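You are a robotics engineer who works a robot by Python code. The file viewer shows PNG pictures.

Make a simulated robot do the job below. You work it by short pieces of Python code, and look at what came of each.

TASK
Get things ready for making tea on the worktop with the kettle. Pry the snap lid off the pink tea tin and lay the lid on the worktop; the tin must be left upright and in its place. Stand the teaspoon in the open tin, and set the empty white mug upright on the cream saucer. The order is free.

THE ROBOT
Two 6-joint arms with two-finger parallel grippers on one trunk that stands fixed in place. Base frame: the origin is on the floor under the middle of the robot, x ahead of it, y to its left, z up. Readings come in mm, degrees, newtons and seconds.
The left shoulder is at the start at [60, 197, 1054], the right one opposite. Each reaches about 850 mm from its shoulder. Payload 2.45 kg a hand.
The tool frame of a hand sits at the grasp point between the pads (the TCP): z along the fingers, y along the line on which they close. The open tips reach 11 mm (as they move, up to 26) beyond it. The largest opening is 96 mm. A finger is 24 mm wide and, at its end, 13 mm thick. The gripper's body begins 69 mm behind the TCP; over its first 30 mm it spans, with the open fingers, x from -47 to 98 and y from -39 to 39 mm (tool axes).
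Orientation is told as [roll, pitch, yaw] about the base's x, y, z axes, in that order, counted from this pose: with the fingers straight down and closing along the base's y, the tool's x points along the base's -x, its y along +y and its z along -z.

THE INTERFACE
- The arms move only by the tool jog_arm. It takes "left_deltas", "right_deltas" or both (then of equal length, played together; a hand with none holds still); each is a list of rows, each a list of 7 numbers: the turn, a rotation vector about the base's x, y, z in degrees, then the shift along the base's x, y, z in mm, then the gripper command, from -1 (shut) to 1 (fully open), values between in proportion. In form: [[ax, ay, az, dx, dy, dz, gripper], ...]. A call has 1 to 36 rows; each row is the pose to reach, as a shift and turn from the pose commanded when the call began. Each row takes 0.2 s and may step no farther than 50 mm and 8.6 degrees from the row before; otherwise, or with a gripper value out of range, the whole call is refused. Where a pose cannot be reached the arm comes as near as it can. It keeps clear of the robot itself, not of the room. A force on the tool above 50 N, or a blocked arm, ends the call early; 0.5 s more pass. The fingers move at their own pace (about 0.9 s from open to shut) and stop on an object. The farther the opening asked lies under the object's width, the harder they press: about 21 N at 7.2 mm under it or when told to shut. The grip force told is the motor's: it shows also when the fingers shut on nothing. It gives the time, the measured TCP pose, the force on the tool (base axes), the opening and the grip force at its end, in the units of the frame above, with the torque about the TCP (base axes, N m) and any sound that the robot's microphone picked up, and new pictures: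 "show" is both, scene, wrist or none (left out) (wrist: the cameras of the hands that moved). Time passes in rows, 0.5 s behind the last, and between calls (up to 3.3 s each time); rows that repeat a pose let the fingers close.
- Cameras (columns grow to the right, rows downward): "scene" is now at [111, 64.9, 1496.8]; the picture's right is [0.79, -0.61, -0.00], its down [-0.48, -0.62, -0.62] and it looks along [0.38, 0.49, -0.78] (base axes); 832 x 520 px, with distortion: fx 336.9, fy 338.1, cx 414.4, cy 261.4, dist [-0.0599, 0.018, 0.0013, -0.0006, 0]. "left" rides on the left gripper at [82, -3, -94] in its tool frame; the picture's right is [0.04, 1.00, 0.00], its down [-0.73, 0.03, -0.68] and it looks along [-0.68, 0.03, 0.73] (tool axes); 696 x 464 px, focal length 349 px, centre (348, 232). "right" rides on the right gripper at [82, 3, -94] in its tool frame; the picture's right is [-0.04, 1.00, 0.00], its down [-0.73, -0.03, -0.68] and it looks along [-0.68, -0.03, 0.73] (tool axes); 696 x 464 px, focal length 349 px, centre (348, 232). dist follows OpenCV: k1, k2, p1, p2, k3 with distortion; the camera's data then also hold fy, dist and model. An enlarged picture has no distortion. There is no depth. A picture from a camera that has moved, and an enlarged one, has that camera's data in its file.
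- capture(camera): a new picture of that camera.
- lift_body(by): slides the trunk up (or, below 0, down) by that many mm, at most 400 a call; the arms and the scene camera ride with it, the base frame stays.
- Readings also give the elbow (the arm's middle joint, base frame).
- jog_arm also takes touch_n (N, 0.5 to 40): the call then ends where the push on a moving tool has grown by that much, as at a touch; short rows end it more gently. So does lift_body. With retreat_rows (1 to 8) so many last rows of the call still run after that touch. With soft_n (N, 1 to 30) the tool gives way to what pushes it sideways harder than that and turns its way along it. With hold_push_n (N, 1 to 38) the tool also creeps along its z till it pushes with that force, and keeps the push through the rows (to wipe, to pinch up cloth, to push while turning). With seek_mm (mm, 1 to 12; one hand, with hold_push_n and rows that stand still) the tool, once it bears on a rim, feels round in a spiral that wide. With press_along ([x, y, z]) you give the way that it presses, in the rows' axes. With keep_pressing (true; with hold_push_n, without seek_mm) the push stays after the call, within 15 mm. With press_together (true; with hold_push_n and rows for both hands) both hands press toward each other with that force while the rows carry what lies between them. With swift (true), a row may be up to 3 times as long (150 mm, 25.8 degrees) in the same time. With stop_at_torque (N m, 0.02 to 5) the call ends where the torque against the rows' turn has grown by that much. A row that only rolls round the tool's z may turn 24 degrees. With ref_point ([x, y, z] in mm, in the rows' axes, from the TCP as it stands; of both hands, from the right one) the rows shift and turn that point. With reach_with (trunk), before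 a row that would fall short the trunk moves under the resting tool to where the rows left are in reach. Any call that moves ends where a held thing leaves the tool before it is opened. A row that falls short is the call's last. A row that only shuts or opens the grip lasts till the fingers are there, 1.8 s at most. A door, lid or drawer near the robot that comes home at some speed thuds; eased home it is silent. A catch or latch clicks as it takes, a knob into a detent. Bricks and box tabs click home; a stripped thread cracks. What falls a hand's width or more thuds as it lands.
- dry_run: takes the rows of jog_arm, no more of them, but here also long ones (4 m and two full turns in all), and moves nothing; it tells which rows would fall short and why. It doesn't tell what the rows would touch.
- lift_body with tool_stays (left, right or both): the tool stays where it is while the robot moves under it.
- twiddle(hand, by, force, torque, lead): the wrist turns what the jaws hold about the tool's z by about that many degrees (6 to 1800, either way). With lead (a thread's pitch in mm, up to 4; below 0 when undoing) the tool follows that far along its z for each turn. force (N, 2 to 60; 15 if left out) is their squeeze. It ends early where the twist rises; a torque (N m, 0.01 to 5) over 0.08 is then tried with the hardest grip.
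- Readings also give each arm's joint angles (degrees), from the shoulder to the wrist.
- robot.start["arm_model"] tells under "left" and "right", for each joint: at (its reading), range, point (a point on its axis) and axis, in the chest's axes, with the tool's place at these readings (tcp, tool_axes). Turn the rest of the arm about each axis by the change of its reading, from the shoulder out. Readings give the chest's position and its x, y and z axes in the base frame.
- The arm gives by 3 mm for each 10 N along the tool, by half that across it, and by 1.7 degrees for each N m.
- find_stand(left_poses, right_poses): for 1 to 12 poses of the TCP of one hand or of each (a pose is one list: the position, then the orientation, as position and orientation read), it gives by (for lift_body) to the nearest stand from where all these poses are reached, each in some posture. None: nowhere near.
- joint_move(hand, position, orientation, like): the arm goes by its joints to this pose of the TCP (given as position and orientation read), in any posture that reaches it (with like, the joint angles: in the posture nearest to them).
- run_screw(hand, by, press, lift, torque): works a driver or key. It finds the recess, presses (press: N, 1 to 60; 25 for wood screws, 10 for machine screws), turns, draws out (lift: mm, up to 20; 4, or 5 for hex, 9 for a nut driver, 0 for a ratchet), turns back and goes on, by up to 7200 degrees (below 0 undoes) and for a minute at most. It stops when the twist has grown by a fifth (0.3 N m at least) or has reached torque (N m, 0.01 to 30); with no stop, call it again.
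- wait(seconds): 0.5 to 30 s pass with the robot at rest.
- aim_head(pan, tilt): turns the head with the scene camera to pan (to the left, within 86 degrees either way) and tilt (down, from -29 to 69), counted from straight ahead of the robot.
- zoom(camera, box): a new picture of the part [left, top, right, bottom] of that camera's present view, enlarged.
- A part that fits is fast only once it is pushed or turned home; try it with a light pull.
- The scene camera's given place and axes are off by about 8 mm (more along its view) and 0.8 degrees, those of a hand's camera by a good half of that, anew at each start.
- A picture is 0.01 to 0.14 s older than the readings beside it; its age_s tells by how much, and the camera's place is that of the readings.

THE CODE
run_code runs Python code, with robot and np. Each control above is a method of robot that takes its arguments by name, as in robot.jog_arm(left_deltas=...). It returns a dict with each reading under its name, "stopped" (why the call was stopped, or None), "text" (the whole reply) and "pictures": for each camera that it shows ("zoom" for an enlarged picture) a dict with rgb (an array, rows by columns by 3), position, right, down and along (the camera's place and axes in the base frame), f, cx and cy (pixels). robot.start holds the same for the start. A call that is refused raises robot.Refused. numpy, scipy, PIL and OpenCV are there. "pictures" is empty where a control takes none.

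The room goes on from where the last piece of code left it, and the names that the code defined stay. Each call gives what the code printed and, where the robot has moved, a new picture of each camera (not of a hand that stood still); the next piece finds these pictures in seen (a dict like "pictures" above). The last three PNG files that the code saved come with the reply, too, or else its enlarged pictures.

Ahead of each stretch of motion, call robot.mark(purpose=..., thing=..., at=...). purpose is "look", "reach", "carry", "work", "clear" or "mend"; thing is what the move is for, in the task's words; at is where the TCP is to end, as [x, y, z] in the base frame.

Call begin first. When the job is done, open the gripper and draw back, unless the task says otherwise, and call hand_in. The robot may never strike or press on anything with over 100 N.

Request:
begin()

```text
The code runs in /workdir/runs/start0.
t: 0.0
left_position: [277.0, 340.5, 1197.2]
left_orientation: [0.1, 0.1, 0.0]
left_wrist_force: [-1.2, 0.4, 0.2]
left_moment: [-0.02, 0.0, -0.04]
left_gripper_width: 95.9
left_finger_force: 0.0
left_joint angles: [2.5, -17.1, 0.0, 101.6, -20.0, 94.3, -4.2]
left_elbow: [-3.4, 307.6, 1364.3]
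right_position: [362.6, 72.6, 1211.7]
right_orientation: [-0.1, 0.0, 0.0]
right_wrist_force: [-0.9, -0.3, 0.2]
right_moment: [0.01, -0.02, -0.01]
right_gripper_width: 95.8
right_finger_force: 0.0
right_joint angles: [-51.7, 30.9, 0.0, 67.1, -12.4, 97.8, 51.7]
right_elbow: [184.6, -139.1, 1362.6]
trunk travel left (down, up): [-529.0, 61.0]
chest position: [-1.7, 0.2, 1052.7]
chest axes: [[1.0, 0.0004, -0.0003], [-0.0004, 1.0, 0.0], [0.0003, 0.0, 1.0]]
head pan, tilt: [52.0, 51.4]
at 0 s; pictures: scene, right, left
```

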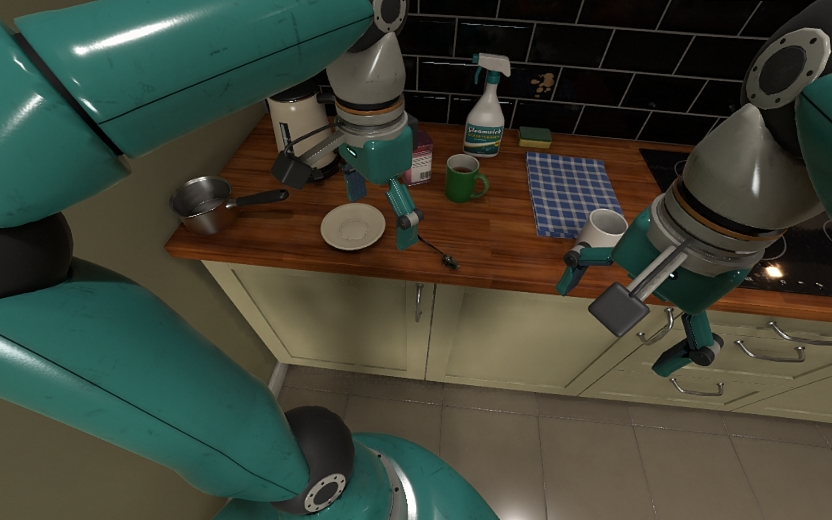

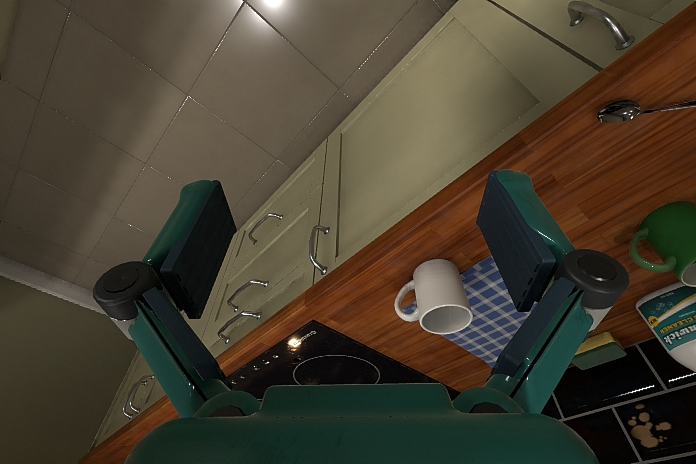

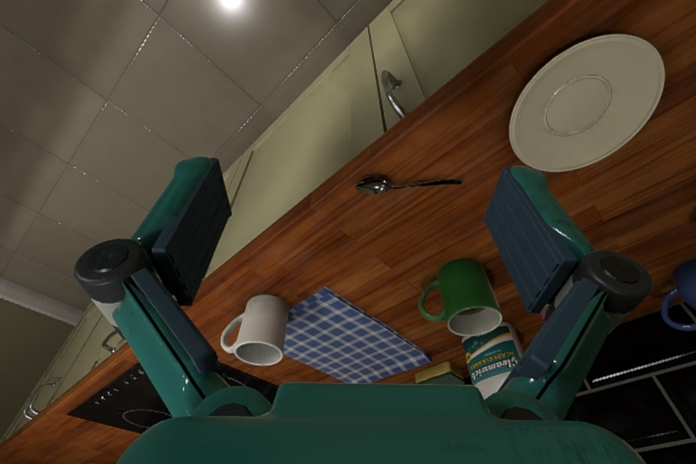

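```python
print(robot.start.keys())
for k,p in robot.start['pictures'].items():
    print(k,{a:b for a,b in p.items() if a!='rgb'})
print(robot.start['arm_model'])
from PIL import Image
z=robot.zoom(camera='scene',box=[300,80,520,280])
print({a:b for a,b in z['pictures']['zoom'].items() if a!='rgb'})
z1=z['pictures']['zoom']
z2=robot.zoom(camera='scene',box=[500,130,700,300])['pictures']['zoom']
```

```text
dict_keys(['stopped', 'text', 't', 'left_position', 'left_orientation', 'left_wrist_force', 'left_moment', 'left_gripper_width', 'left_finger_force', 'left_joint angles', 'left_elbow', 'right_position', 'right_orientation', 'right_wrist_force', 'right_moment', 'right_gripper_width', 'right_finger_force', 'right_joint angles', 'right_elbow', 'trunk travel left (down, up)', 'chest position', 'chest axes', 'head pan, tilt', 'pictures', 'arm_model'])
scene {'position': array([ 111. ,   64.9, 1496.8]), 'right': array([ 7.888e-01, -6.147e-01, -2.000e-04]), 'down': array([-0.4807, -0.6166, -0.6236]), 'along': array([ 0.3832,  0.4919, -0.7818]), 'f': 336.9, 'cx': 414.4, 'cy': 261.4, 'fy': 338.1, 'dist': array([-0.0599,  0.018 ,  0.0013, -0.0006,  0.    ]), 'model': 'radial', 'age_s': 0.071}
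right {'position': array([ 281.2,   77.7, 1305.3]), 'right': array([ 3.880e-02,  9.992e-01, -1.000e-04]), 'down': array([ 0.7339, -0.0285,  0.6786]), 'along': array([ 0.6781, -0.0264, -0.7345]), 'f': 349.0, 'cx': 348.0, 'cy': 232.0, 'age_s': 0.084}
left {'position': array([ 195. ,  336.6, 1291.1]), 'right': array([-0.0412,  0.9992, -0.0015]), 'down': array([0.7331, 0.0313, 0.6794]), 'along': array([ 0.6789,  0.0269, -0.7337]), 'f': 349.0, 'cx': 348.0, 'cy': 232.0, 'age_s': 0.069}
{'left': {'at': [2.48, -17.09, 0.0, 101.61, -20.05, 94.25, -4.18], 'range': [[-129.0, 129.0], [-84.0, 118.0], [0.0, 0.0], [2.0, 147.0], [-164.0, 164.0], [-115.0, 115.0], [-172.0, 172.0]], 'point': [[59.7, 142.9, -147.0], [59.7, 197.2, 1.5], [30.2, 228.9, 92.1], [-4.8, 307.8, 312.9], [82.6, 326.5, 353.0], [275.4, 340.7, 367.5], [275.5, 340.6, 297.5]], 'axis': [[-0.0003, 0.3429, 0.9394], [-0.0431, 0.9385, -0.3426], [0.0, 0.0, 0.0], [-0.0431, 0.9385, -0.3426], [-0.9945, -0.0731, -0.0751], [-0.0733, 0.9973, -0.0008], [-0.001, 0.0007, 1.0]], 'slides': [False, False, False, False, False, False, False], 'tcp': [275.7, 340.5, 145.9], 'tool_axes': [[-1.0, -0.0004, -0.001], [-0.0004, 1.0, -0.0007], [0.001, -0.0007, -1.0]]}, 'right': {'at': [-51.74, 30.91, 0.0, 67.13, -12.37, 97.77, 51.74], 'range': [[-129.0, 129.0], [-84.0, 118.0], [0.0, 0.0], [2.0, 147.0], [-164.0, 164.0], [-115.0, 115.0], [-172.0, 172.0]], 'point': [[59.7, -143.0, -147.0], [59.7, -197.2, 1.5], [91.6, -188.7, 96.3], [184.9, -140.2, 308.7], [244.0, -77.5, 355.5], [362.9, 73.4, 381.7], [362.9, 73.4, 311.7]], 'axis': [[0.0003, 0.3429, -0.9394], [-0.7853, 0.5817, 0.2121], [0.0, 0.0, 0.0], [-0.7853, 0.5817, 0.2121], [0.6132, 0.7783, 0.1354], [-0.7855, 0.6189, -0.0001], [0.0002, 0.0001, -1.0]], 'slides': [False, False, False, False, False, False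, False], 'tcp': [362.9, 73.4, 160.1], 'tool_axes': [[-1.0, -0.0005, -0.0002], [-0.0005, 1.0, 0.0001], [0.0002, 0.0001, -1.0]]}}
{'position': array([ 111. ,   64.9, 1496.8]), 'right': array([ 7.888e-01, -6.147e-01, -2.000e-04]), 'down': array([-0.4807, -0.6166, -0.6236]), 'along': array([ 0.3832,  0.4919, -0.7818]), 'f': 856.6, 'cx': 427.2, 'cy': 470.9, 'age_s': 0.071}
at 0 s; pictures: 002_zoom.png, 003_zoom.png
```

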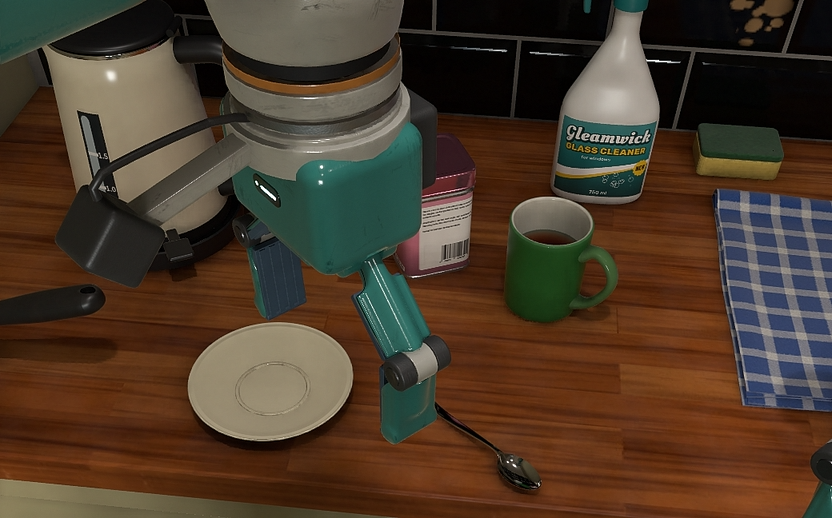

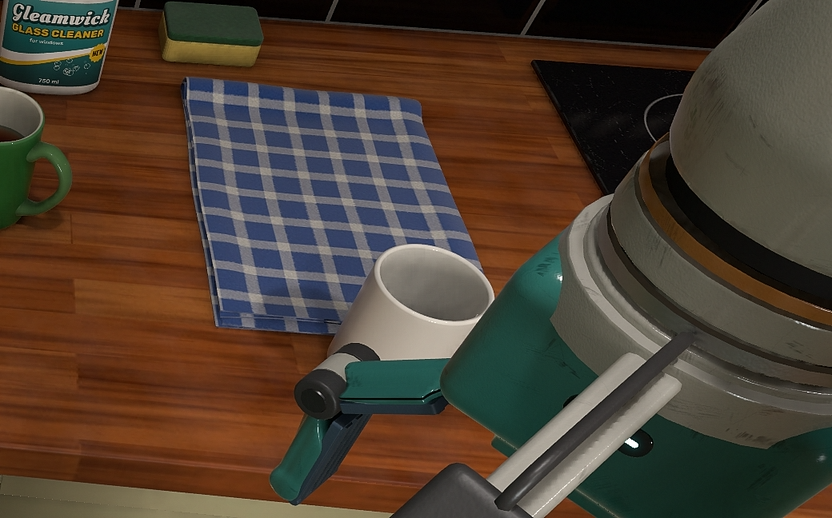

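```python
import cv2
from scipy.spatial.transform import Rotation as Rot
from scipy.optimize import least_squares
S0=robot.start['pictures']
def ray(p,u,v):
    if 'dist' in p and p['dist'] is not None:
        K=np.array([[p['f'],0,p['cx']],[0,p.get('fy',p['f']),p['cy']],[0,0,1]])
        x,y=cv2.undistortPoints(np.array([[[u,v]]],float),K,np.array(p['dist']))[0,0]
    else:
        x=(u-p['cx'])/p['f'];y=(v-p['cy'])/p['f']
    d=x*np.array(p['right'])+y*np.array(p['down'])+np.array(p['along'])
    return np.array(p['position'],float),d/np.linalg.norm(d)
def onz(p,u,v,z):
    o,d=ray(p,u,v);return o+d*(z-o[2])/d[2]
def tri(*obs):
    A=np.zeros((3,3));b=np.zeros(3);rs=[]
    for p,u,v in obs:
        o,d=ray(p,u,v);M=np.eye(3)-np.outer(d,d);A+=M;b+=M@o;rs.append((o,M))
    x=np.linalg.solve(A,b)
    return x.round(1),[round(float(np.linalg.norm(M@(x-o))),1) for o,M in rs]
def proj(p,X):
    X=np.atleast_2d(np.array(X,float))-p['position']
    c=np.stack([X@p['right'],X@p['down'],X@p['along']],1)
    if 'dist' in p and p['dist'] is not None:
        K=np.array([[p['f'],0,p['cx']],[0,p.get('fy',p['f']),p['cy']],[0,0,1]])
        return cv2.projectPoints(c,np.zeros(3),np.zeros(3),K,np.array(p['dist']))[0][:,0]
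    return np.stack([p['cx']+p['f']*c[:,0]/c[:,2],p['cy']+p['f']*c[:,1]/c[:,2]],1)
def Z(cam,box): return robot.zoom(camera=cam,box=box)['pictures']['zoom']
np.set_printoptions(suppress=True,precision=2)
print('spoon',tri((S0['scene'],450,262),(S0['left'],373,185),(S0['right'],619,111)))
print('saucer',tri((S0['scene'],353,229),(S0['left'],578,105)))
print('mug rim',tri((S0['scene'],608,221),(S0['left'],258,353),(S0['right'],446,319)))
print('towel corner',tri((S0['scene'],537,236),(S0['left'],326,287)))
zl1=Z('left',[200,270,340,380])
zr1=Z('right',[370,240,510,350])
zl2=Z('left',[490,20,696,190])
```

```text
spoon (array([459.1, 380.6, 916.1]), [2.4, 1.8, 3.8])
saucer (array([332.7, 578.9, 937.8]), [0.7, 0.7])
mug rim (array([ 744.1,  209.2, 1003.2]), [0.4, 1.6, 1.6])
towel corner (array([682.2, 317.1, 906.8]), [1.1, 1.1])
at 0 s; pictures: 004_zoom.png, 005_zoom.png, 006_zoom.png
```

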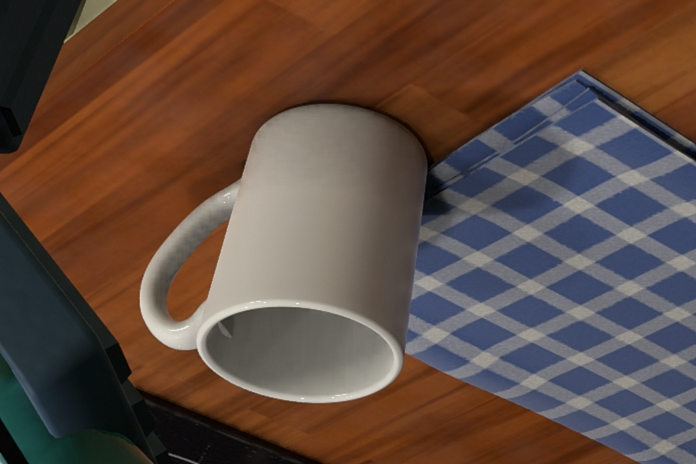

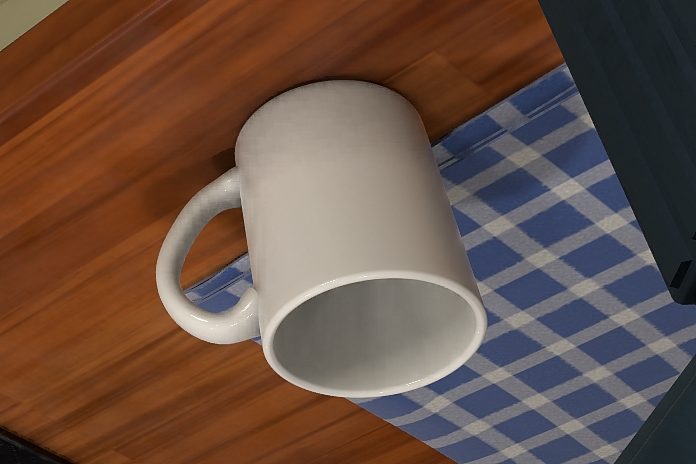

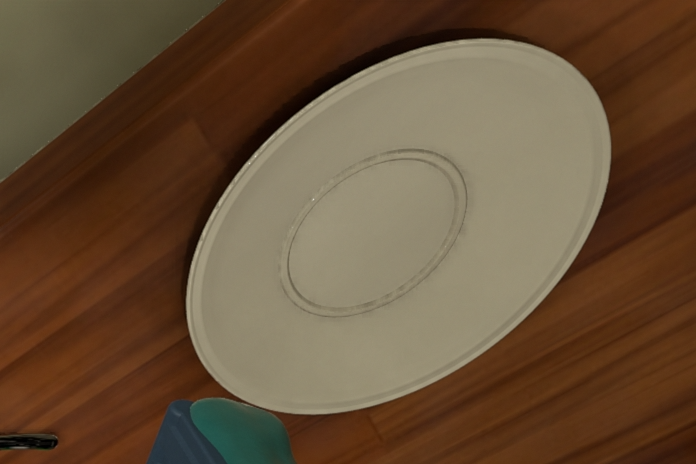

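```python
def fitcirc(p,pts,z):
    P=np.array([onz(p,u,v,z)[:2] for u,v in pts])
    A=np.c_[2*P,np.ones(len(P))];s=np.linalg.lstsq(A,(P**2).sum(1),rcond=None)[0]
    r=np.sqrt(s[2]+s[0]**2+s[1]**2)
    return s[:2].round(1),round(r,1),round(float(np.std(np.linalg.norm(P-s[:2],axis=1))),2)
ml=[(197,340),(230,306),(280,300),(340,311),(385,334),(403,363),(380,393),(330,403),(270,395),(220,372)]
mr=[(262,342),(290,298),(360,272),(430,274),(472,292),(487,322),(462,365),(410,391),(350,398),(290,383)]
ms=[(374,270),(385,250),(412,244),(455,253),(485,277),(494,298),(470,321),(440,324),(400,307)]
for z in (995,1000,1005,1010):
    print(z,fitcirc(zl1,ml,z),fitcirc(zr1,mr,z),fitcirc(z2,ms,z))
sl=[(186,305),(215,215),(280,127),(380,62),(490,38),(570,65),(611,155),(570,265),(480,350),(390,400),(310,414),(220,385)]
ss=[(188,385),(210,343),(275,322),(330,338),(353,378),(330,417),(265,440),(210,424)]
for z in (915,920,925,930,935):
    print(z,fitcirc(zl2,sl,z),fitcirc(z1,ss,z))
zt=Z('scene',[385,115,455,195])
zs=Z('left',[345,150,475,220])
zs2=Z('scene',[405,225,475,280])
```

```text
995 (array([759.4, 207. ]), np.float64(41.1), 1.36) (array([762.3, 213.6]), np.float64(42.1), 0.72) (array([754.1, 210.8]), np.float64(40.7), 0.66)
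1000 (array([749.9, 209.2]), np.float64(40.4), 1.34) (array([754.6, 211.4]), np.float64(41.4), 0.71) (array([747.7, 209.4]), np.float64(40.3), 0.65)
1005 (array([740.4, 211.4]), np.float64(39.7), 1.31) (array([746.8, 209.2]), np.float64(40.8), 0.7) (array([741.3, 207.9]), np.float64(39.9), 0.64)
1010 (array([730.8, 213.5]), np.float64(39.0), 1.29) (array([739.1, 207.1]), np.float64(40.1), 0.69) (array([734.9, 206.5]), np.float64(39.5), 0.64)
915 (array([350.2, 603.8]), np.float64(77.7), 0.7) (array([348.5, 612.7]), np.float64(78.1), 1.35)
920 (array([348.1, 600.2]), np.float64(76.6), 0.69) (array([346.5, 608. ]), np.float64(77.4), 1.34)
925 (array([346. , 596.7]), np.float64(75.6), 0.68) (array([344.4, 603.3]), np.float64(76.8), 1.33)
930 (array([344. , 593.1]), np.float64(74.6), 0.67) (array([342.4, 598.6]), np.float64(76.1), 1.32)
935 (array([341.9, 589.6]), np.float64(73.5), 0.66) (array([340.3, 593.9]), np.float64(75.4), 1.3)
at 0 s; pictures: 007_zoom.png, 008_zoom.png, 009_zoom.png
```

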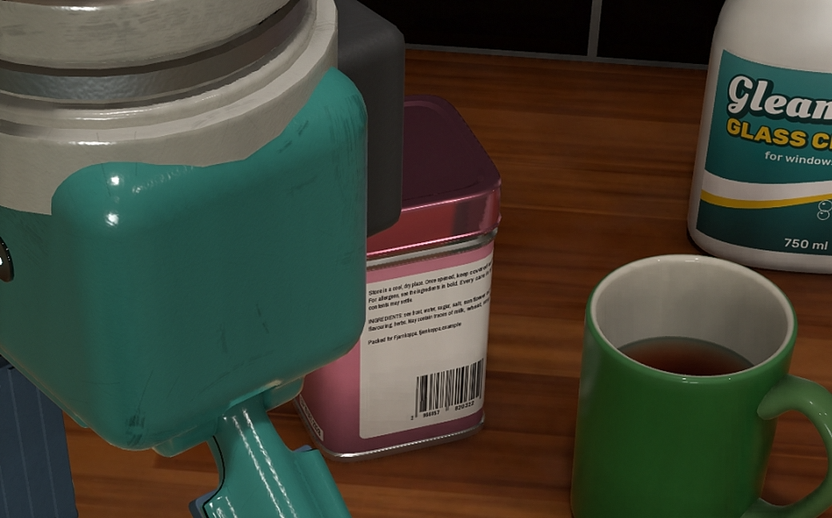

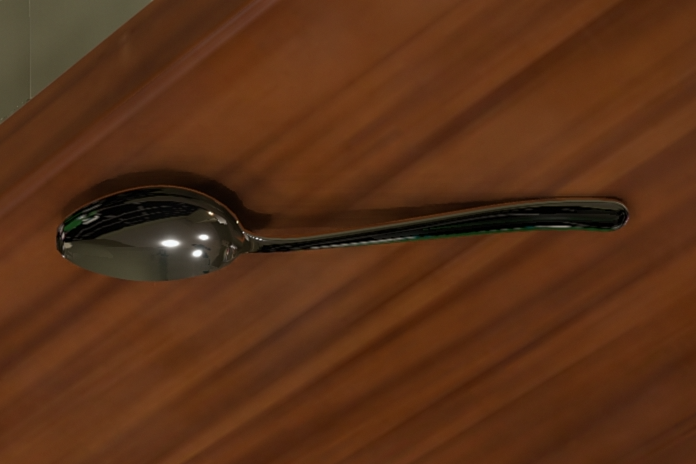

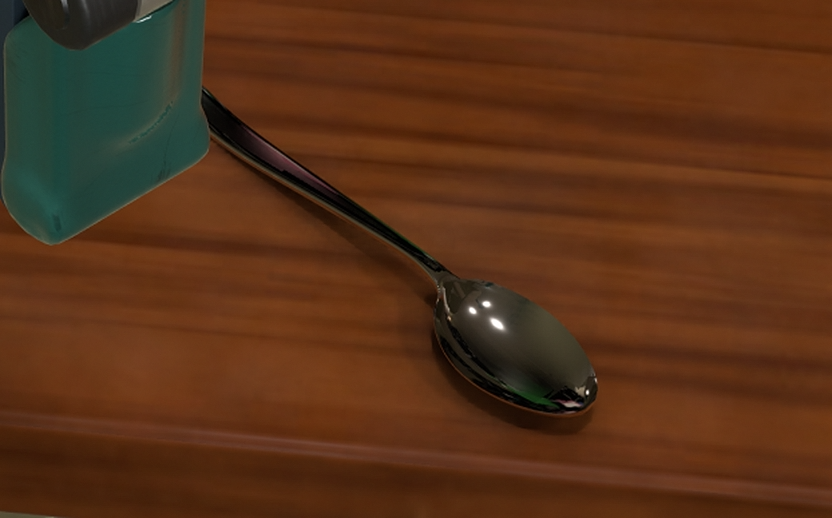

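```python
ZT=908
s=S0['scene']
for n,(u,v) in dict(edgeL=(166,247),edgeM=(450,278),edgeR=(800,310),backM=(560,134),backL=(270,114),green=(460,196),spray=(482,153),sponge=(535,143),kettle=(310,168),pan=(210,222),panh=(288,196),towelFL=(537,236),towelBL=(527,154),towelBR=(603,160),hobBL=(640,149)).items():
    print(n,onz(s,u,v,ZT))
for n,(u,v) in dict(a=(335,461),b=(480,432),c=(300,412),d=(322,452)).items():
    print('tin',n,onz(zt,u,v,ZT))
for z in (1000,1010,1020,1030,1040):
    print(z,[onz(zt,u,v,z)[:2] for u,v in [(499,180),(440,97),(400,205),(470,195)]])
print('spoon',tri((zs,57,240),(zs2,590,403)),tri((zs,248,241),(zs2,446,280)),onz(zs,57,240,915),onz(zs,248,241,915),onz(zs,630,214,912))
print('green', tri((s,462,164),(S0['left'],475,321)))
print('blue',onz(S0['left'],690,270,ZT))
zb=Z('left',[520,240,696,400])
zb2=Z('scene',[250,60,420,200])
```

```text
edgeL [-39.97 834.5  908.  ]
edgeM [432.06 352.32 908.  ]
edgeR [ 960.57 -164.89  908.  ]
backM [1106.65  562.65  908.  ]
backL [ 406.   1276.07  908.  ]
green [631.3  535.58 908.  ]
spray [820.48 640.65 908.  ]
sponge [995.96 578.   908.  ]
kettle [373.25 895.07 908.  ]
pan [ 71.23 852.74 908.  ]
panh [270.15 819.58 908.  ]
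towelFL [679.64 315.84 908.  ]
towelBL [927.44 553.75 908.  ]
towelBR [1092.59  393.27  908.  ]
hobBL [1246.03  354.28  908.  ]
tin a [545.85 653.94 908.  ]
tin b [607.3  630.86 908.  ]
tin c [553.96 689.98 908.  ]
tin d [545.08 662.17 908.  ]
1000 [array([640.95, 664.46]), array([661.97, 729.33]), array([597.33, 675.35]), array([624.49, 663.35])]
1010 [array([630.28, 652.39]), array([650.88, 715.95]), array([587.54, 663.06]), array([614.16, 651.3 ])]
1020 [array([619.62, 640.32]), array([639.79, 702.58]), array([577.76, 650.78]), array([603.82, 639.26])]
1030 [array([608.95, 628.25]), array([628.7 , 689.21]), array([567.97, 638.49]), array([593.49, 627.21])]
1040 [array([598.28, 616.19]), array([617.61, 675.83]), array([558.18, 626.2 ]), array([583.15, 615.16])]
spoon (array([459.8, 356.9, 917.2]), [0.0, 0.0]) (array([455.4, 402.7, 921.1]), [0.0, 0.0]) [461.38 357.04 915.  ] [459.7  403.78 915.  ] [449.9  496.35 912.  ]
green (array([ 628.2,  539.9, 1006.4]), [0.9, 0.9])
blue [611.21 921.49 908.  ]
at 0 s; pictures: 010_zoom.png, 011_zoom.png
```

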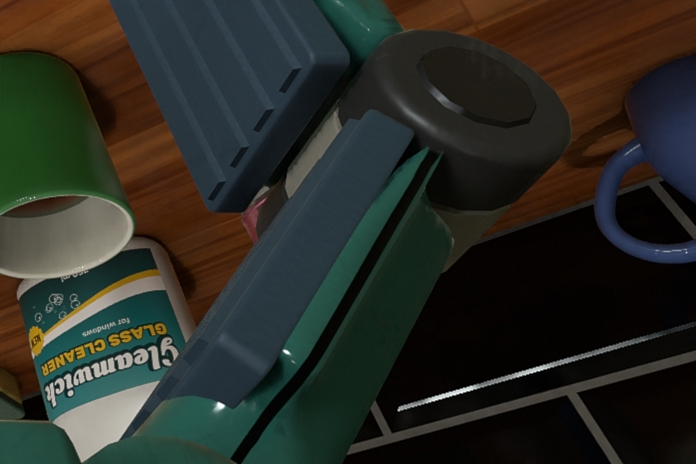

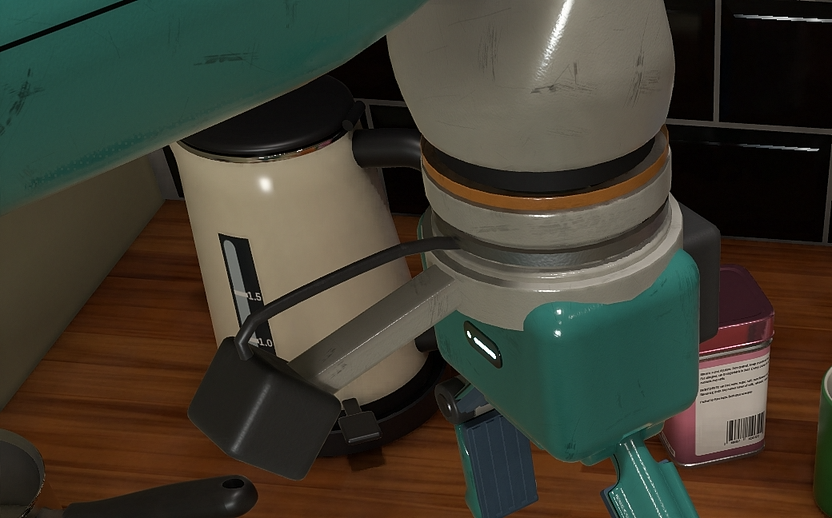

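```python
R0=np.diag([-1.,1,-1])
def Rof(rpy): return Rot.from_euler('xyz',rpy,degrees=True).as_matrix()@R0
def rpyof(R): return Rot.from_matrix(R@R0.T).as_euler('xyz',degrees=True)
st=robot.start
Rl=Rof(st['left_orientation']);Pl=np.array(st['left_position'])
zf=Z('left',[440,150,680,430])
def tool_onx(p,u,v,x,P=Pl,R=Rl):
    o,d=ray(p,u,v);o=R.T@(o-P);d=R.T@d
    return o+d*(x-o[0])/d[0]
for n,u,v,x in [('tip near',504,168,12),('rear near',565,260,12),('tip far',484,217,-12),('rear far',530,312,-12),('link top',585,280,10),('link low',510,378,10)]:
    print(n,tool_onx(S0['left'],u,v,x))
zg=Z('scene',[540,190,760,390])
print(fitcirc(zb2,[(325,458),(380,448),(425,420),(447,380),(440,355)],ZT))
for z in (1100,1120,1140): print(z,fitcirc(zb2,[(178,142),(220,159),(270,160),(320,146),(350,120),(349,97)],z))
```

```text
tip near [12.   58.28 20.46]
rear near [ 12.    60.15 -26.87]
tip far [-12.    57.82  19.81]
rear far [-12.    59.4  -27.88]
link top [ 10.    64.19 -32.3 ]
link low [ 10.    33.79 -60.24]
(array([383.6, 911.4]), np.float64(91.8), 0.82)
1100 (array([404.3, 961.1]), np.float64(63.8), 0.91)
1120 (array([389.6, 915.9]), np.float64(60.6), 0.86)
1140 (array([374.8, 870.7]), np.float64(57.3), 0.81)
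at 0 s; pictures: 012_zoom.png, 013_zoom.png
```

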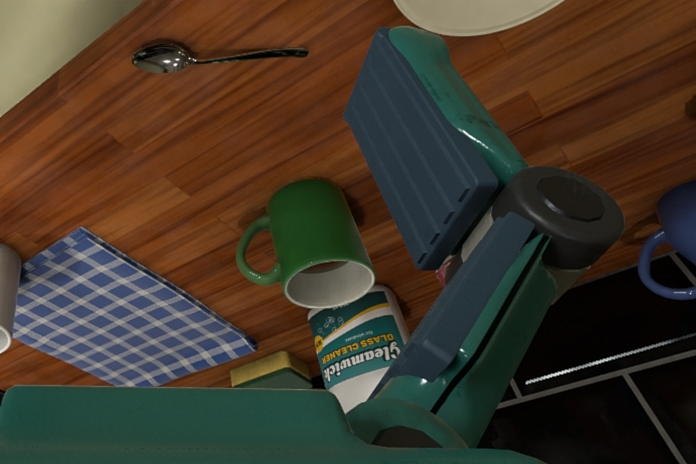

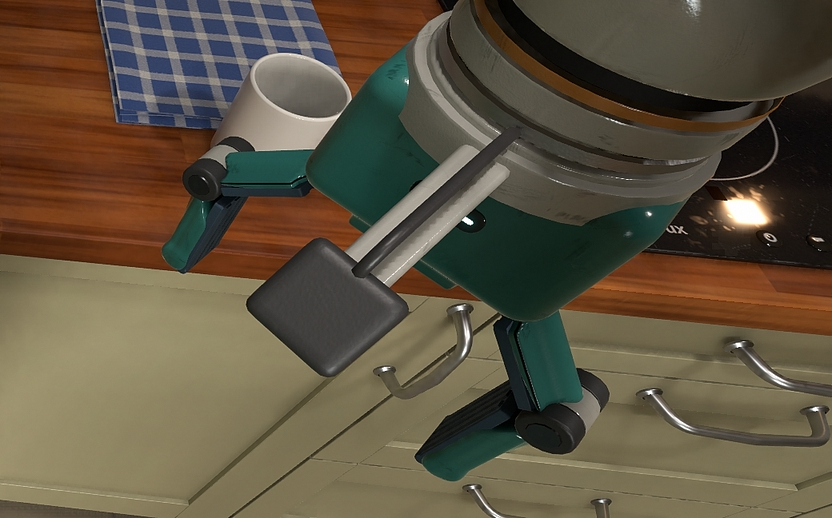

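```python
cl1=Z('left',[100,145,340,315]);cl2=Z('left',[420,155,660,325])
cr1=Z('right',[100,165,340,335]);cr2=Z('right',[420,155,660,325])
def side(ps,name):
    h=max(p['rgb'].shape[0] for p in ps)
    Image.fromarray(np.concatenate([np.pad(p['rgb'],((0,h-p['rgb'].shape[0]),(0,0),(0,0))) for p in ps],1)).save(name)
def br(p,g=0.55):
    q=dict(p);q['rgb']=(255*(p['rgb']/255.)**g).astype(np.uint8);return q
side([br(cl1),br(cl2)],'a.png');side([br(cr1),br(cr2)],'b.png')
print(cl1['rgb'].shape,cl2['rgb'].shape,cr1['rgb'].shape,cr2['rgb'].shape)
```

```text
(464, 696, 3) (464, 696, 3) (464, 696, 3) (464, 696, 3)
at 0 s; pictures: a.png, b.png
```

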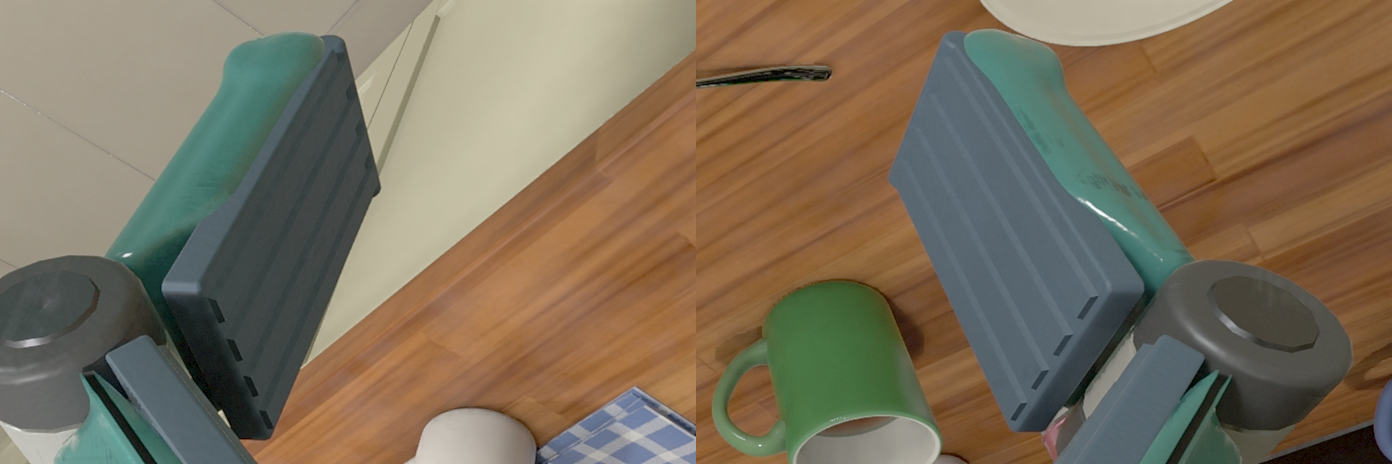

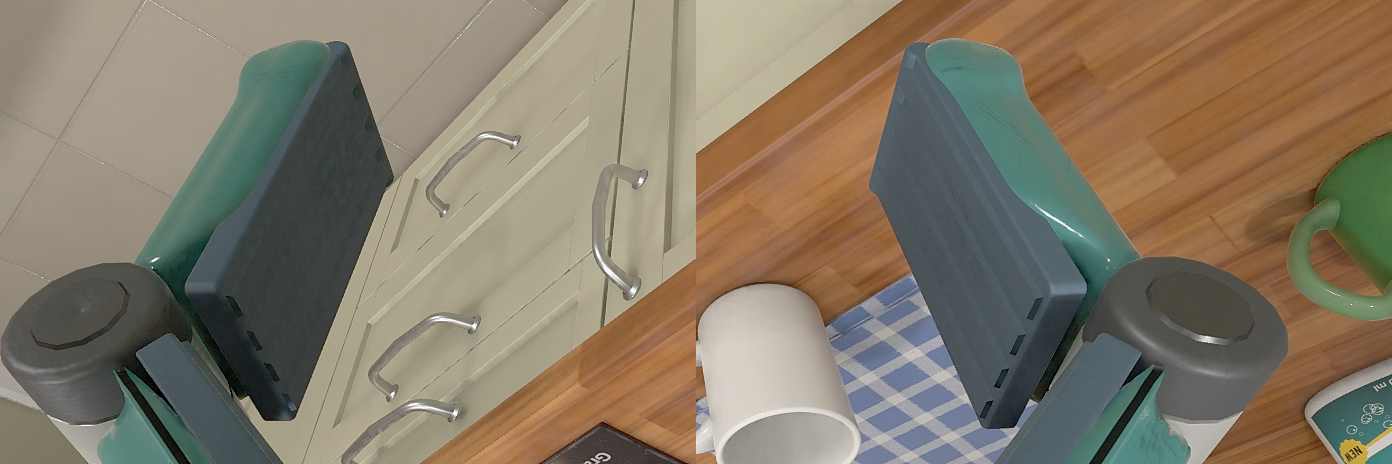

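```python
Rr=Rof(st['right_orientation']);Pr=np.array(st['right_position'])
def corr(p,e):
    # e: 3 translation, 3 rotation (deg) in the camera's own axes
    A=np.stack([p['right'],p['down'],p['along']],1)
    q=dict(p);q['position']=np.array(p['position'])+A@e[:3]
    B=A@Rot.from_rotvec(np.radians(e[3:])).as_matrix()
    q['right'],q['down'],q['along']=B[:,0],B[:,1],B[:,2];return q
pads=[('left',cl1,-1,[(343,38),(381,188),(201,287),(272,437)]),('left',cl2,1,[(251,34),(193,180),(412,285),(314,430)]),
('right',cr1,-1,[(347,43),(394,182),(221,288),(295,419)]),('right',cr2,1,[(211,45),(173,187),(354,290),(285,427)])]
def rd(p,u,v,X):
    o,d=ray(p,u,v);w=X-o;return w-d*(w@d)
def res(x):
    E=dict(left=x[:6],right=x[6:12],scene=x[12:18]);hw,ztip,zrear=x[18:21]
    mug=x[21:25];sau=x[25:29];pts=x[29:38].reshape(3,3)
    r=[x[:3]/3,x[3:6]/.3,x[6:9]/3,x[9:12]/.3,x[12:15]/np.array([5,5,8]),x[15:18]/.5,[(hw-11.5)/1,(ztip-10.7)/.5]]
    for h,p,sg,uv in pads:
        P,R=(Pl,Rl) if h=='left' else (Pr,Rr);q=corr(p,E[h])
        for (u,v),t in zip(uv,[(hw,ztip),(-hw,ztip),(hw,zrear),(-hw,zrear)]):
            r.append(rd(q,u,v,P+R@np.array([t[0],sg*48,t[1]]))/.6)
    q=corr(zg,E['scene'])
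    r.append(rd(q,416,455,Pr+Rr@np.array([hw,-48,ztip]))/2);r.append(rd(q,184,273,Pr+Rr@np.array([hw,48,ztip]))/2)
    for c,ob in ((mug,[('left',zl1,ml),('right',zr1,mr),('scene',z2,ms)]),(sau,[('left',zl2,sl),('scene',z1,ss)])):
        for h,p,uv in ob:
            q=corr(p,E[h]);r.append([(np.linalg.norm(onz(q,u,v,c[2])[:2]-c[:2])-c[3])/1.5 for u,v in uv])
    for X,ob in zip(pts,[[('scene',z2,217,326),('left',zl1,582,70)],[('left',zs,57,240),('scene',zs2,590,403)],[('left',zs,248,241),('scene',zs2,446,280)]]):
        for h,p,u,v in ob: r.append(rd(corr(p,E[h]),u,v,X)/1.2)
    r.append([(pts[1,2]-pts[0,2]-8)/3,(pts[2,2]-pts[0,2]-8)/3,(sau[2]-pts[0,2]-18)/4])
    return np.concatenate([np.ravel(a) for a in r])
x0=np.r_[np.zeros(18),11.5,11,-30,744,209,1003,40,345,600,925,76,682,317,908,460,357,916,456,403,917]
so=least_squares(res,x0);x=so.x
E=dict(left=x[:6],right=x[6:12],scene=x[12:18])
print(E,x[18:21],'mug',x[21:25],'saucer',x[25:29],x[29:].reshape(3,3),so.cost)
print(np.sqrt(np.diag(np.linalg.inv(so.jac.T@so.jac))))
```

```text
{'left': array([-3.16,  3.87,  8.29,  0.11, -0.29,  0.19]), 'right': array([-4.07,  0.94,  1.33,  0.36, -0.07, -0.04]), 'scene': array([-0.56, -0.05, 16.12, -0.11,  0.87, -0.07])} [ 11.68  10.55 -31.46] mug [ 746.96  204.98 1001.13   39.95] saucer [353.28 589.09 925.7   74.48] [[686.33 310.3  906.6 ]
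 [467.02 351.99 914.67]
 [464.93 398.4  915.34]] 30.218485925282526
[0.59 0.56 0.65 0.17 0.24 0.17 0.57 0.6  0.67 0.19 0.22 0.18 2.66 2.39
 2.31 0.21 0.22 0.18 0.19 0.49 0.64 4.9  1.56 3.24 0.47 2.22 4.17 4.95
 0.97 4.62 2.03 3.99 2.86 1.86 4.14 2.94 2.2  4.28]
at 0 s; pictures: none, as the robot has not moved
```

```python
def C(p,h): return corr(p,E[h])
print('handle',tri((C(zl1,'left'),172,340),(C(zr1,'right'),205,330)),tri((C(zl1,'left'),153,295),(C(zr1,'right'),168,270)))
ztc=C(zt,'scene');ZT=906
for n,(u,v) in dict(a=(335,461),b=(480,432),c=(300,412),d=(322,452)).items(): print('tin',n,onz(ztc,u,v,ZT))
for z in (1015,1020,1025): print(z,[onz(ztc,u,v,z)[:2] for u,v in [(499,180),(440,97),(400,205),(470,195)]])
print('green',tri((C(s,'scene'),462,164),(C(S0['left'],'left'),475,321)))
AM=st['arm_model']
CH=np.array([0,0,1052.])
def fk(h,q,ch=None):
    ch=CH if ch is None else ch
    m=AM[h];R=np.eye(3);t=np.zeros(3);pts=[]
    for i in range(7):
        a=np.array(m['axis'][i]);p=np.array(m['point'][i]);pts.append(R@p+t+ch)
        if np.linalg.norm(a)<.5: continue
        Ri=Rot.from_rotvec(a/np.linalg.norm(a)*np.radians(q[i]-m['at'][i])).as_matrix()
        t=t+R@(p-Ri@p);R=R@Ri
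    return R@np.array(m['tcp'])+t+ch,R@np.array(m['tool_axes']).T,np.array(pts)
IDX=[0,1,3,4,5,6]
def ik(h,P,R,q0,ch=None):
    rg=np.array(AM[h]['range'])[IDX]
    def f(x):
        q=np.zeros(7);q[IDX]=x;p,r,_=fk(h,q,ch)
        return np.r_[p-P,200*Rot.from_matrix(r@R.T).as_rotvec()]
    so=least_squares(f,np.clip(np.array(q0,float)[IDX],rg[:,0]+.01,rg[:,1]-.01),bounds=(rg[:,0],rg[:,1]),max_nfev=60)
    q=np.zeros(7);q[IDX]=so.x;return q,float(np.linalg.norm(so.fun))
def HT(head,tilt,spin=0):
    # fingers point along heading, tilted from straight down; spin 0: camera beneath
    return (Rot.from_euler('z',head,degrees=True)*Rot.from_euler('y',-tilt,degrees=True)*Rot.from_euler('z',spin,degrees=True)).as_matrix()@R0
def iks(h,P,R,ch=None,n=10):
    rg=np.array(AM[h]['range']);rs=np.random.RandomState(0);out=[]
    for i in range(n):
        q0=np.array(AM[h]['at'],float)
        if i: q0[4:]=rs.uniform(rg[4:,0],rg[4:,1]);q0[0]+=rs.uniform(-20,50)
        q,e=ik(h,np.array(P,float),R,q0,ch)
        if e<.5 and not any(np.abs(q-o).max()<2 for o in out): out.append(q.round(0))
    return out
for nm,h,P,a in [('tinA','left',[583,668,970],(-19,55)),('tinA45','left',[583,668,970],(-19,45)),('tinA top','left',[583,668,970],(-19,70,180)),('tinB','left',[592,652,970],(71,45)),('tinB55','left',[592,652,970],(71,55)),
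  ('hold','left',[540,332,985],(-90,55)),('hold2','left',[540,332,985],(-60,55)),('lidR','right',[540,320,1035],(90,42)),('lay','right',[590,270,925],(45,42)),
  ('mug','left',[747,205,975],(-35,45)),('mug','left',[747,205,975],(-45,50)),('mug','left',[747,205,975],(35,45)),('saucer','left',[353,589,985],(30,45))]:
    print(nm,a,iks(h,P,HT(*a),n=6))
```

```text
handle (array([764.6, 147.4, 986. ]), [0.9, 0.9]) (array([757.1, 135.9, 967.1]), [3.9, 3.9])
tin a [552.65 641.06 906.  ]
tin b [613.29 618.65 906.  ]
tin c [560.7  676.02 906.  ]
tin d [551.91 649.05 906.  ]
1015 [array([625.39, 629.86]), array([645.3 , 690.33]), array([583.9 , 639.92]), array([609.74, 628.79])]
1020 [array([619.97, 623.93]), array([639.66, 683.76]), array([578.92, 633.88]), array([604.48, 622.87])]
1025 [array([614.55, 618.  ]), array([634.03, 677.18]), array([573.95, 627.85]), array([599.23, 616.95])]
green (array([ 634.1,  532.1, 1002.9]), [0.2, 0.2])
tinA (-19, 55) []
tinA45 (-19, 45) []
tinA top (-19, 70, 180) []
tinB (71, 45) [array([ 29.,  45.,   0.,  59., -68.,  45.,  77.])]
tinB55 (71, 55) [array([ 28.,  44.,   0.,  68., -90.,  44., 100.]), array([ 28.,  44.,   0.,  68.,  89., -44., -80.])]
hold (-90, 55) [array([  30.,   47.,    0.,   58.,   30.,   94., -123.])]
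hold2 (-60, 55) [array([  33.,   31.,    0.,   90.,   44.,   62., -121.]), array([  33.,   31.,    0.,   90., -136.,  -62.,   59.])]
lidR (90, 42) [array([-40.,  80.,   0.,  20.,  18.,  67., -56.]), array([ -40.,   80.,    0.,   20., -162.,  -67.,  124.])]
lay (45, 42) [array([-40.,  69.,   0.,  66., -30.,  18.,  16.])]
mug (-35, 45) [array([  7.,  52.,   0.,  60.,  21.,  35., -62.]), array([   7.,   52.,    0.,   60., -159.,  -35.,  118.])]
mug (-45, 50) [array([ 10.,  55.,   0.,  54.,  33.,  44., -79.]), array([  10.,   55.,    0.,   54., -147.,  -44.,  101.])]
mug (35, 45) [array([-11.,  57.,   0.,  61., -71.,  49.,  83.])]
saucer (30, 45) [array([ 59.,   4.,   0., 123., -79., -14.,  49.]), array([  59.,    4.,    0.,  123.,  101.,   14., -131.])]
at 0 s; pictures: none, as the robot has not moved
```

```python
from scipy.interpolate import PchipInterpolator
cur={'left':[Pl.copy(),Rl.copy(),1.0],'right':[Pr.copy(),Rr.copy(),1.0]}
last=dict(st)
def G(w): return float(np.clip(w/48-1,-1,1))
def path(h,wps,start=None):
    P0,Ra,g0=start or cur[h]
    V=[np.r_[0,0,0,0,0,0,g0]]
    for P,R,g in wps:
        V.append(np.r_[Rot.from_matrix(R@Ra.T).as_rotvec(degrees=True),np.array(P,float)-P0,g])
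    V=np.array(V);d=np.diff(V,axis=0)
    L=np.maximum(np.maximum(np.linalg.norm(d[:,:3],axis=1)/8,np.linalg.norm(d[:,3:6],axis=1)/45),.05)**.75
    t=np.r_[0,np.cumsum(L)]/L.sum()
    return PchipInterpolator(t,V) if len(V)>2 else (lambda u:V[0]+np.outer(u,V[1]-V[0]))
def ease(n):
    u=np.linspace(0,1,n+1);a=.25
    return np.where(u<a,u*u/(2*a*(1-a)),np.where(u>1-a,1-(1-u)**2/(2*a*(1-a)),(u-a/2)/(1-a)))
def rows(h,wps,vmax=42,wmax=7.8,n=None,start=None):
    f=path(h,wps,start)
    for m in ([n] if n else range(2,80)):
        V=f(ease(m));r=Rot.from_rotvec(V[:,:3],degrees=True)
        if np.linalg.norm(np.diff(V[:,3:6],axis=0),axis=1).max()<=vmax and np.degrees((r[1:]*r[:-1].inv()).magnitude()).max()<=wmax: break
    V[:,6]=np.clip(V[:,6],-1,1)
    return V[1:].tolist()
def simq(h,rw,q=None,start=None,pr=True):
    P0,Ra,_=start or cur[h];q=np.array(last[h+'_joint angles']) if q is None else q
    for r in rw:
        P=P0+r[3:6];R=Rot.from_rotvec(r[:3],degrees=True).as_matrix()@Ra
        q,e=ik(h,P,R,q,np.array(last['chest position']))
        if pr: print(P.round(0),q.round(0),round(e,1))
    return q
def show(r,hs):
    for h in hs:
        print(h,*[f"{k}={r[h+'_'+k]}" for k in ('position','orientation','wrist_force','moment','gripper_width','finger_force','joint angles')])
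    print('t',r['t'],'stopped',r['stopped'],'chest',r.get('chest position'),{k:v for k,v in r.items() if k not in st})
def run(left=None,right=None,**kw):
    global last
    a={}
    if left is not None:a['left_deltas']=left
    if right is not None:a['right_deltas']=right
    r=robot.jog_arm(**a,**kw);last=r
    hs=[h for h,x in (('left',left),('right',right)) if x is not None]
    for h in hs:
        x=a[h+'_deltas'][-1]
        if r['stopped']: cur[h]=[np.array(r[h+'_position']),Rof(r[h+'_orientation']),x[6]]
        else: cur[h]=[cur[h][0]+x[3:6],Rot.from_rotvec(x[:3],degrees=True).as_matrix()@cur[h][1],x[6]]
    show(r,['left','right'] if kw.get('show')=='both' else hs);return r
Rm=HT(-35,36);Pm=np.array([747,205,974.])
pre=Pm-80*Rm[:,2]
rw=rows('left',[(pre+[-130,45,85],HT(-27,28),1),(pre,Rm,1)])
q=simq('left',rw);print(robot.dry_run(left_deltas=rw)['text'])
s1=[Pm,Rm,-1]
rw2=rows('left',[(Pm+[-15,10,60],Rm,-1),([520,400,1060],HT(-5,36),-1),([358,584,1030],HT(25,36),-1),([353,589,985],HT(25,36),-1)],start=s1)
q=simq('left',rw2,q,s1)
```

```text
[ 282.  340. 1197.] [  2. -16.   0. 101. -20.  93.  -4.] 0.0
[ 298.  337. 1195.] [  2. -15.   0. 100. -20.  91.  -5.] 0.0
[ 323.  333. 1192.] [  2. -12.   0.  99. -19.  87.  -7.] 0.0
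[ 358.  327. 1187.] [  2.  -9.   0.  98. -18.  82. -10.] 0.0
[ 398.  319. 1179.] [  2.  -4.   0.  96. -16.  77. -14.] 0.0
[ 437.  311. 1170.] [  2.  -0.   0.  93. -14.  71. -18.] 0.0
[ 475.  303. 1160.] [  3.   4.   0.  91. -12.  66. -21.] 0.0
[ 510.  295. 1149.] [  3.   9.   0.  88. -10.  62. -25.] 0.0
[ 544.  286. 1137.] [  3.  14.   0.  85.  -8.  58. -29.] 0.0
[ 576.  278. 1125.] [  4.  18.   0.  81.  -5.  55. -33.] 0.0
[ 607.  269. 1111.] [  4.  23.   0.  77.  -3.  53. -36.] 0.0
[ 635.  260. 1095.] [  4.  29.   0.  73.  -0.  52. -40.] 0.0
[ 662.  250. 1077.] [  5.  34.   0.  68.   2.  50. -43.] 0.0
[ 683.  242. 1060.] [  5.  38.   0.  64.   4.  50. -45.] 0.0
[ 697.  237. 1048.] [  5.  42.   0.  60.   5.  50. -47.] 0.0
[ 706.  233. 1041.] [  5.  44.   0.  58.   6.  50. -48.] 0.0
[ 708.  232. 1039.] [  5.  44.   0.  57.   6.  50. -48.] 0.0
every row is in reach
[747. 205. 976.] [  4.  56.   0.  47.   6.  48. -47.] 0.0
[747. 205. 982.] [  4.  56.   0.  47.   6.  49. -47.] 0.0
[746. 206. 992.] [  4.  55.   0.  46.   5.  50. -46.] 0.0
[ 743.  207. 1005.] [  3.  54.   0.  46.   5.  51. -46.] 0.0
[ 739.  210. 1021.] [  3.  53.   0.  46.   5.  53. -45.] 0.0
[ 733.  214. 1033.] [  3.  51.   0.  47.   5.  54. -45.] 0.0
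[ 723.  221. 1039.] [  4.  48.   0.  51.   5.  52. -45.] 0.0
[ 706.  235. 1044.] [  5.  43.   0.  59.   5.  48. -45.] 0.0
[ 683.  254. 1048.] [  6.  37.   0.  68.   4.  44. -44.] 0.0
[ 655.  277. 1052.] [  8.  31.   0.  77.   3.  40. -42.] 0.0
[ 626.  303. 1055.] [ 10.  25.   0.  85.   3.  36. -40.] 0.0
[ 595.  330. 1057.] [ 13.  20.   0.  92.   2.  33. -38.] 0.0
[ 565.  357. 1059.] [ 17.  15.   0.  98.   1.  31. -36.] 0.0
[ 537.  383. 1060.] [ 20.  11.   0. 102.   1.  29. -35.] 0.0
[ 513.  407. 1060.] [ 24.   7.   0. 106.   2.  28. -35.] 0.0
[ 488.  434. 1059.] [ 28.   5.   0. 108.   3.  27. -36.] 0.0
[ 461.  464. 1057.] [ 33.   2.   0. 110.   5.  26. -37.] 0.0
[ 434.  495. 1054.] [ 38.   0.   0. 111.   8.  25. -39.] 0.0
[ 409.  524. 1050.] [ 43.  -1.   0. 112.  11.  24. -42.] 0.0
[ 387.  550. 1045.] [ 48.  -1.   0. 112.  14.  23. -45.] 0.0
[ 370.  570. 1039.] [ 52.  -0.   0. 112.  18.  23. -48.] 0.0
[ 360.  582. 1033.] [ 54.   0.   0. 112.  21.  22. -51.] 0.0
[ 357.  585. 1026.] [ 55.   1.   0. 112.  23.  22. -55.] 0.0
[ 355.  587. 1014.] [ 56.   2.   0. 113.  27.  20. -59.] 0.0
[ 354.  588. 1001.] [ 57.   3.   0. 114.  31.  19. -64.] 0.0
[353. 589. 992.] [ 57.   4.   0. 114.  35.  18. -68.] 0.0
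[353. 589. 987.] [ 58.   5.   0. 115.  37.  17. -70.] 0.0
[353. 589. 985.] [ 58.   5.   0. 115.  38.  17. -71.] 0.0
at 0 s; pictures: scene
```

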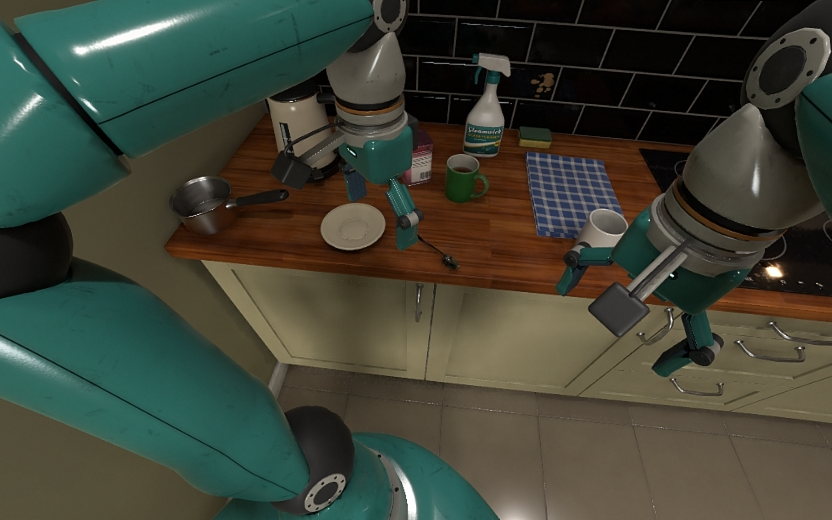

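```python
robot.mark(purpose='reach',thing='white mug',at=Pm.tolist())
r=run(left=rw)
zm=Z('left',[200,100,520,340])
zt2=Z('scene',[375,115,455,195])
zk=Z('scene',[300,80,520,280])
```

```text
left position=[706.0, 232.8, 1038.5] orientation=[-0.3, -36.1, -34.8] wrist_force=[-0.1, 0.0, 0.2] moment=[-0.06, -0.02, -0.01] gripper_width=95.9 finger_force=0.0 joint angles=[4.9, 43.2, 0.0, 59.2, 6.3, 49.2, -48.0]
t 4.5 stopped None chest [-1.5, 0.2, 1052.7] {"left joints allow a turn about the tool's z of": [120.0, -220.0]}
at 5 s; pictures: scene, left, 021_zoom.png, 022_zoom.png, 023_zoom.png
```

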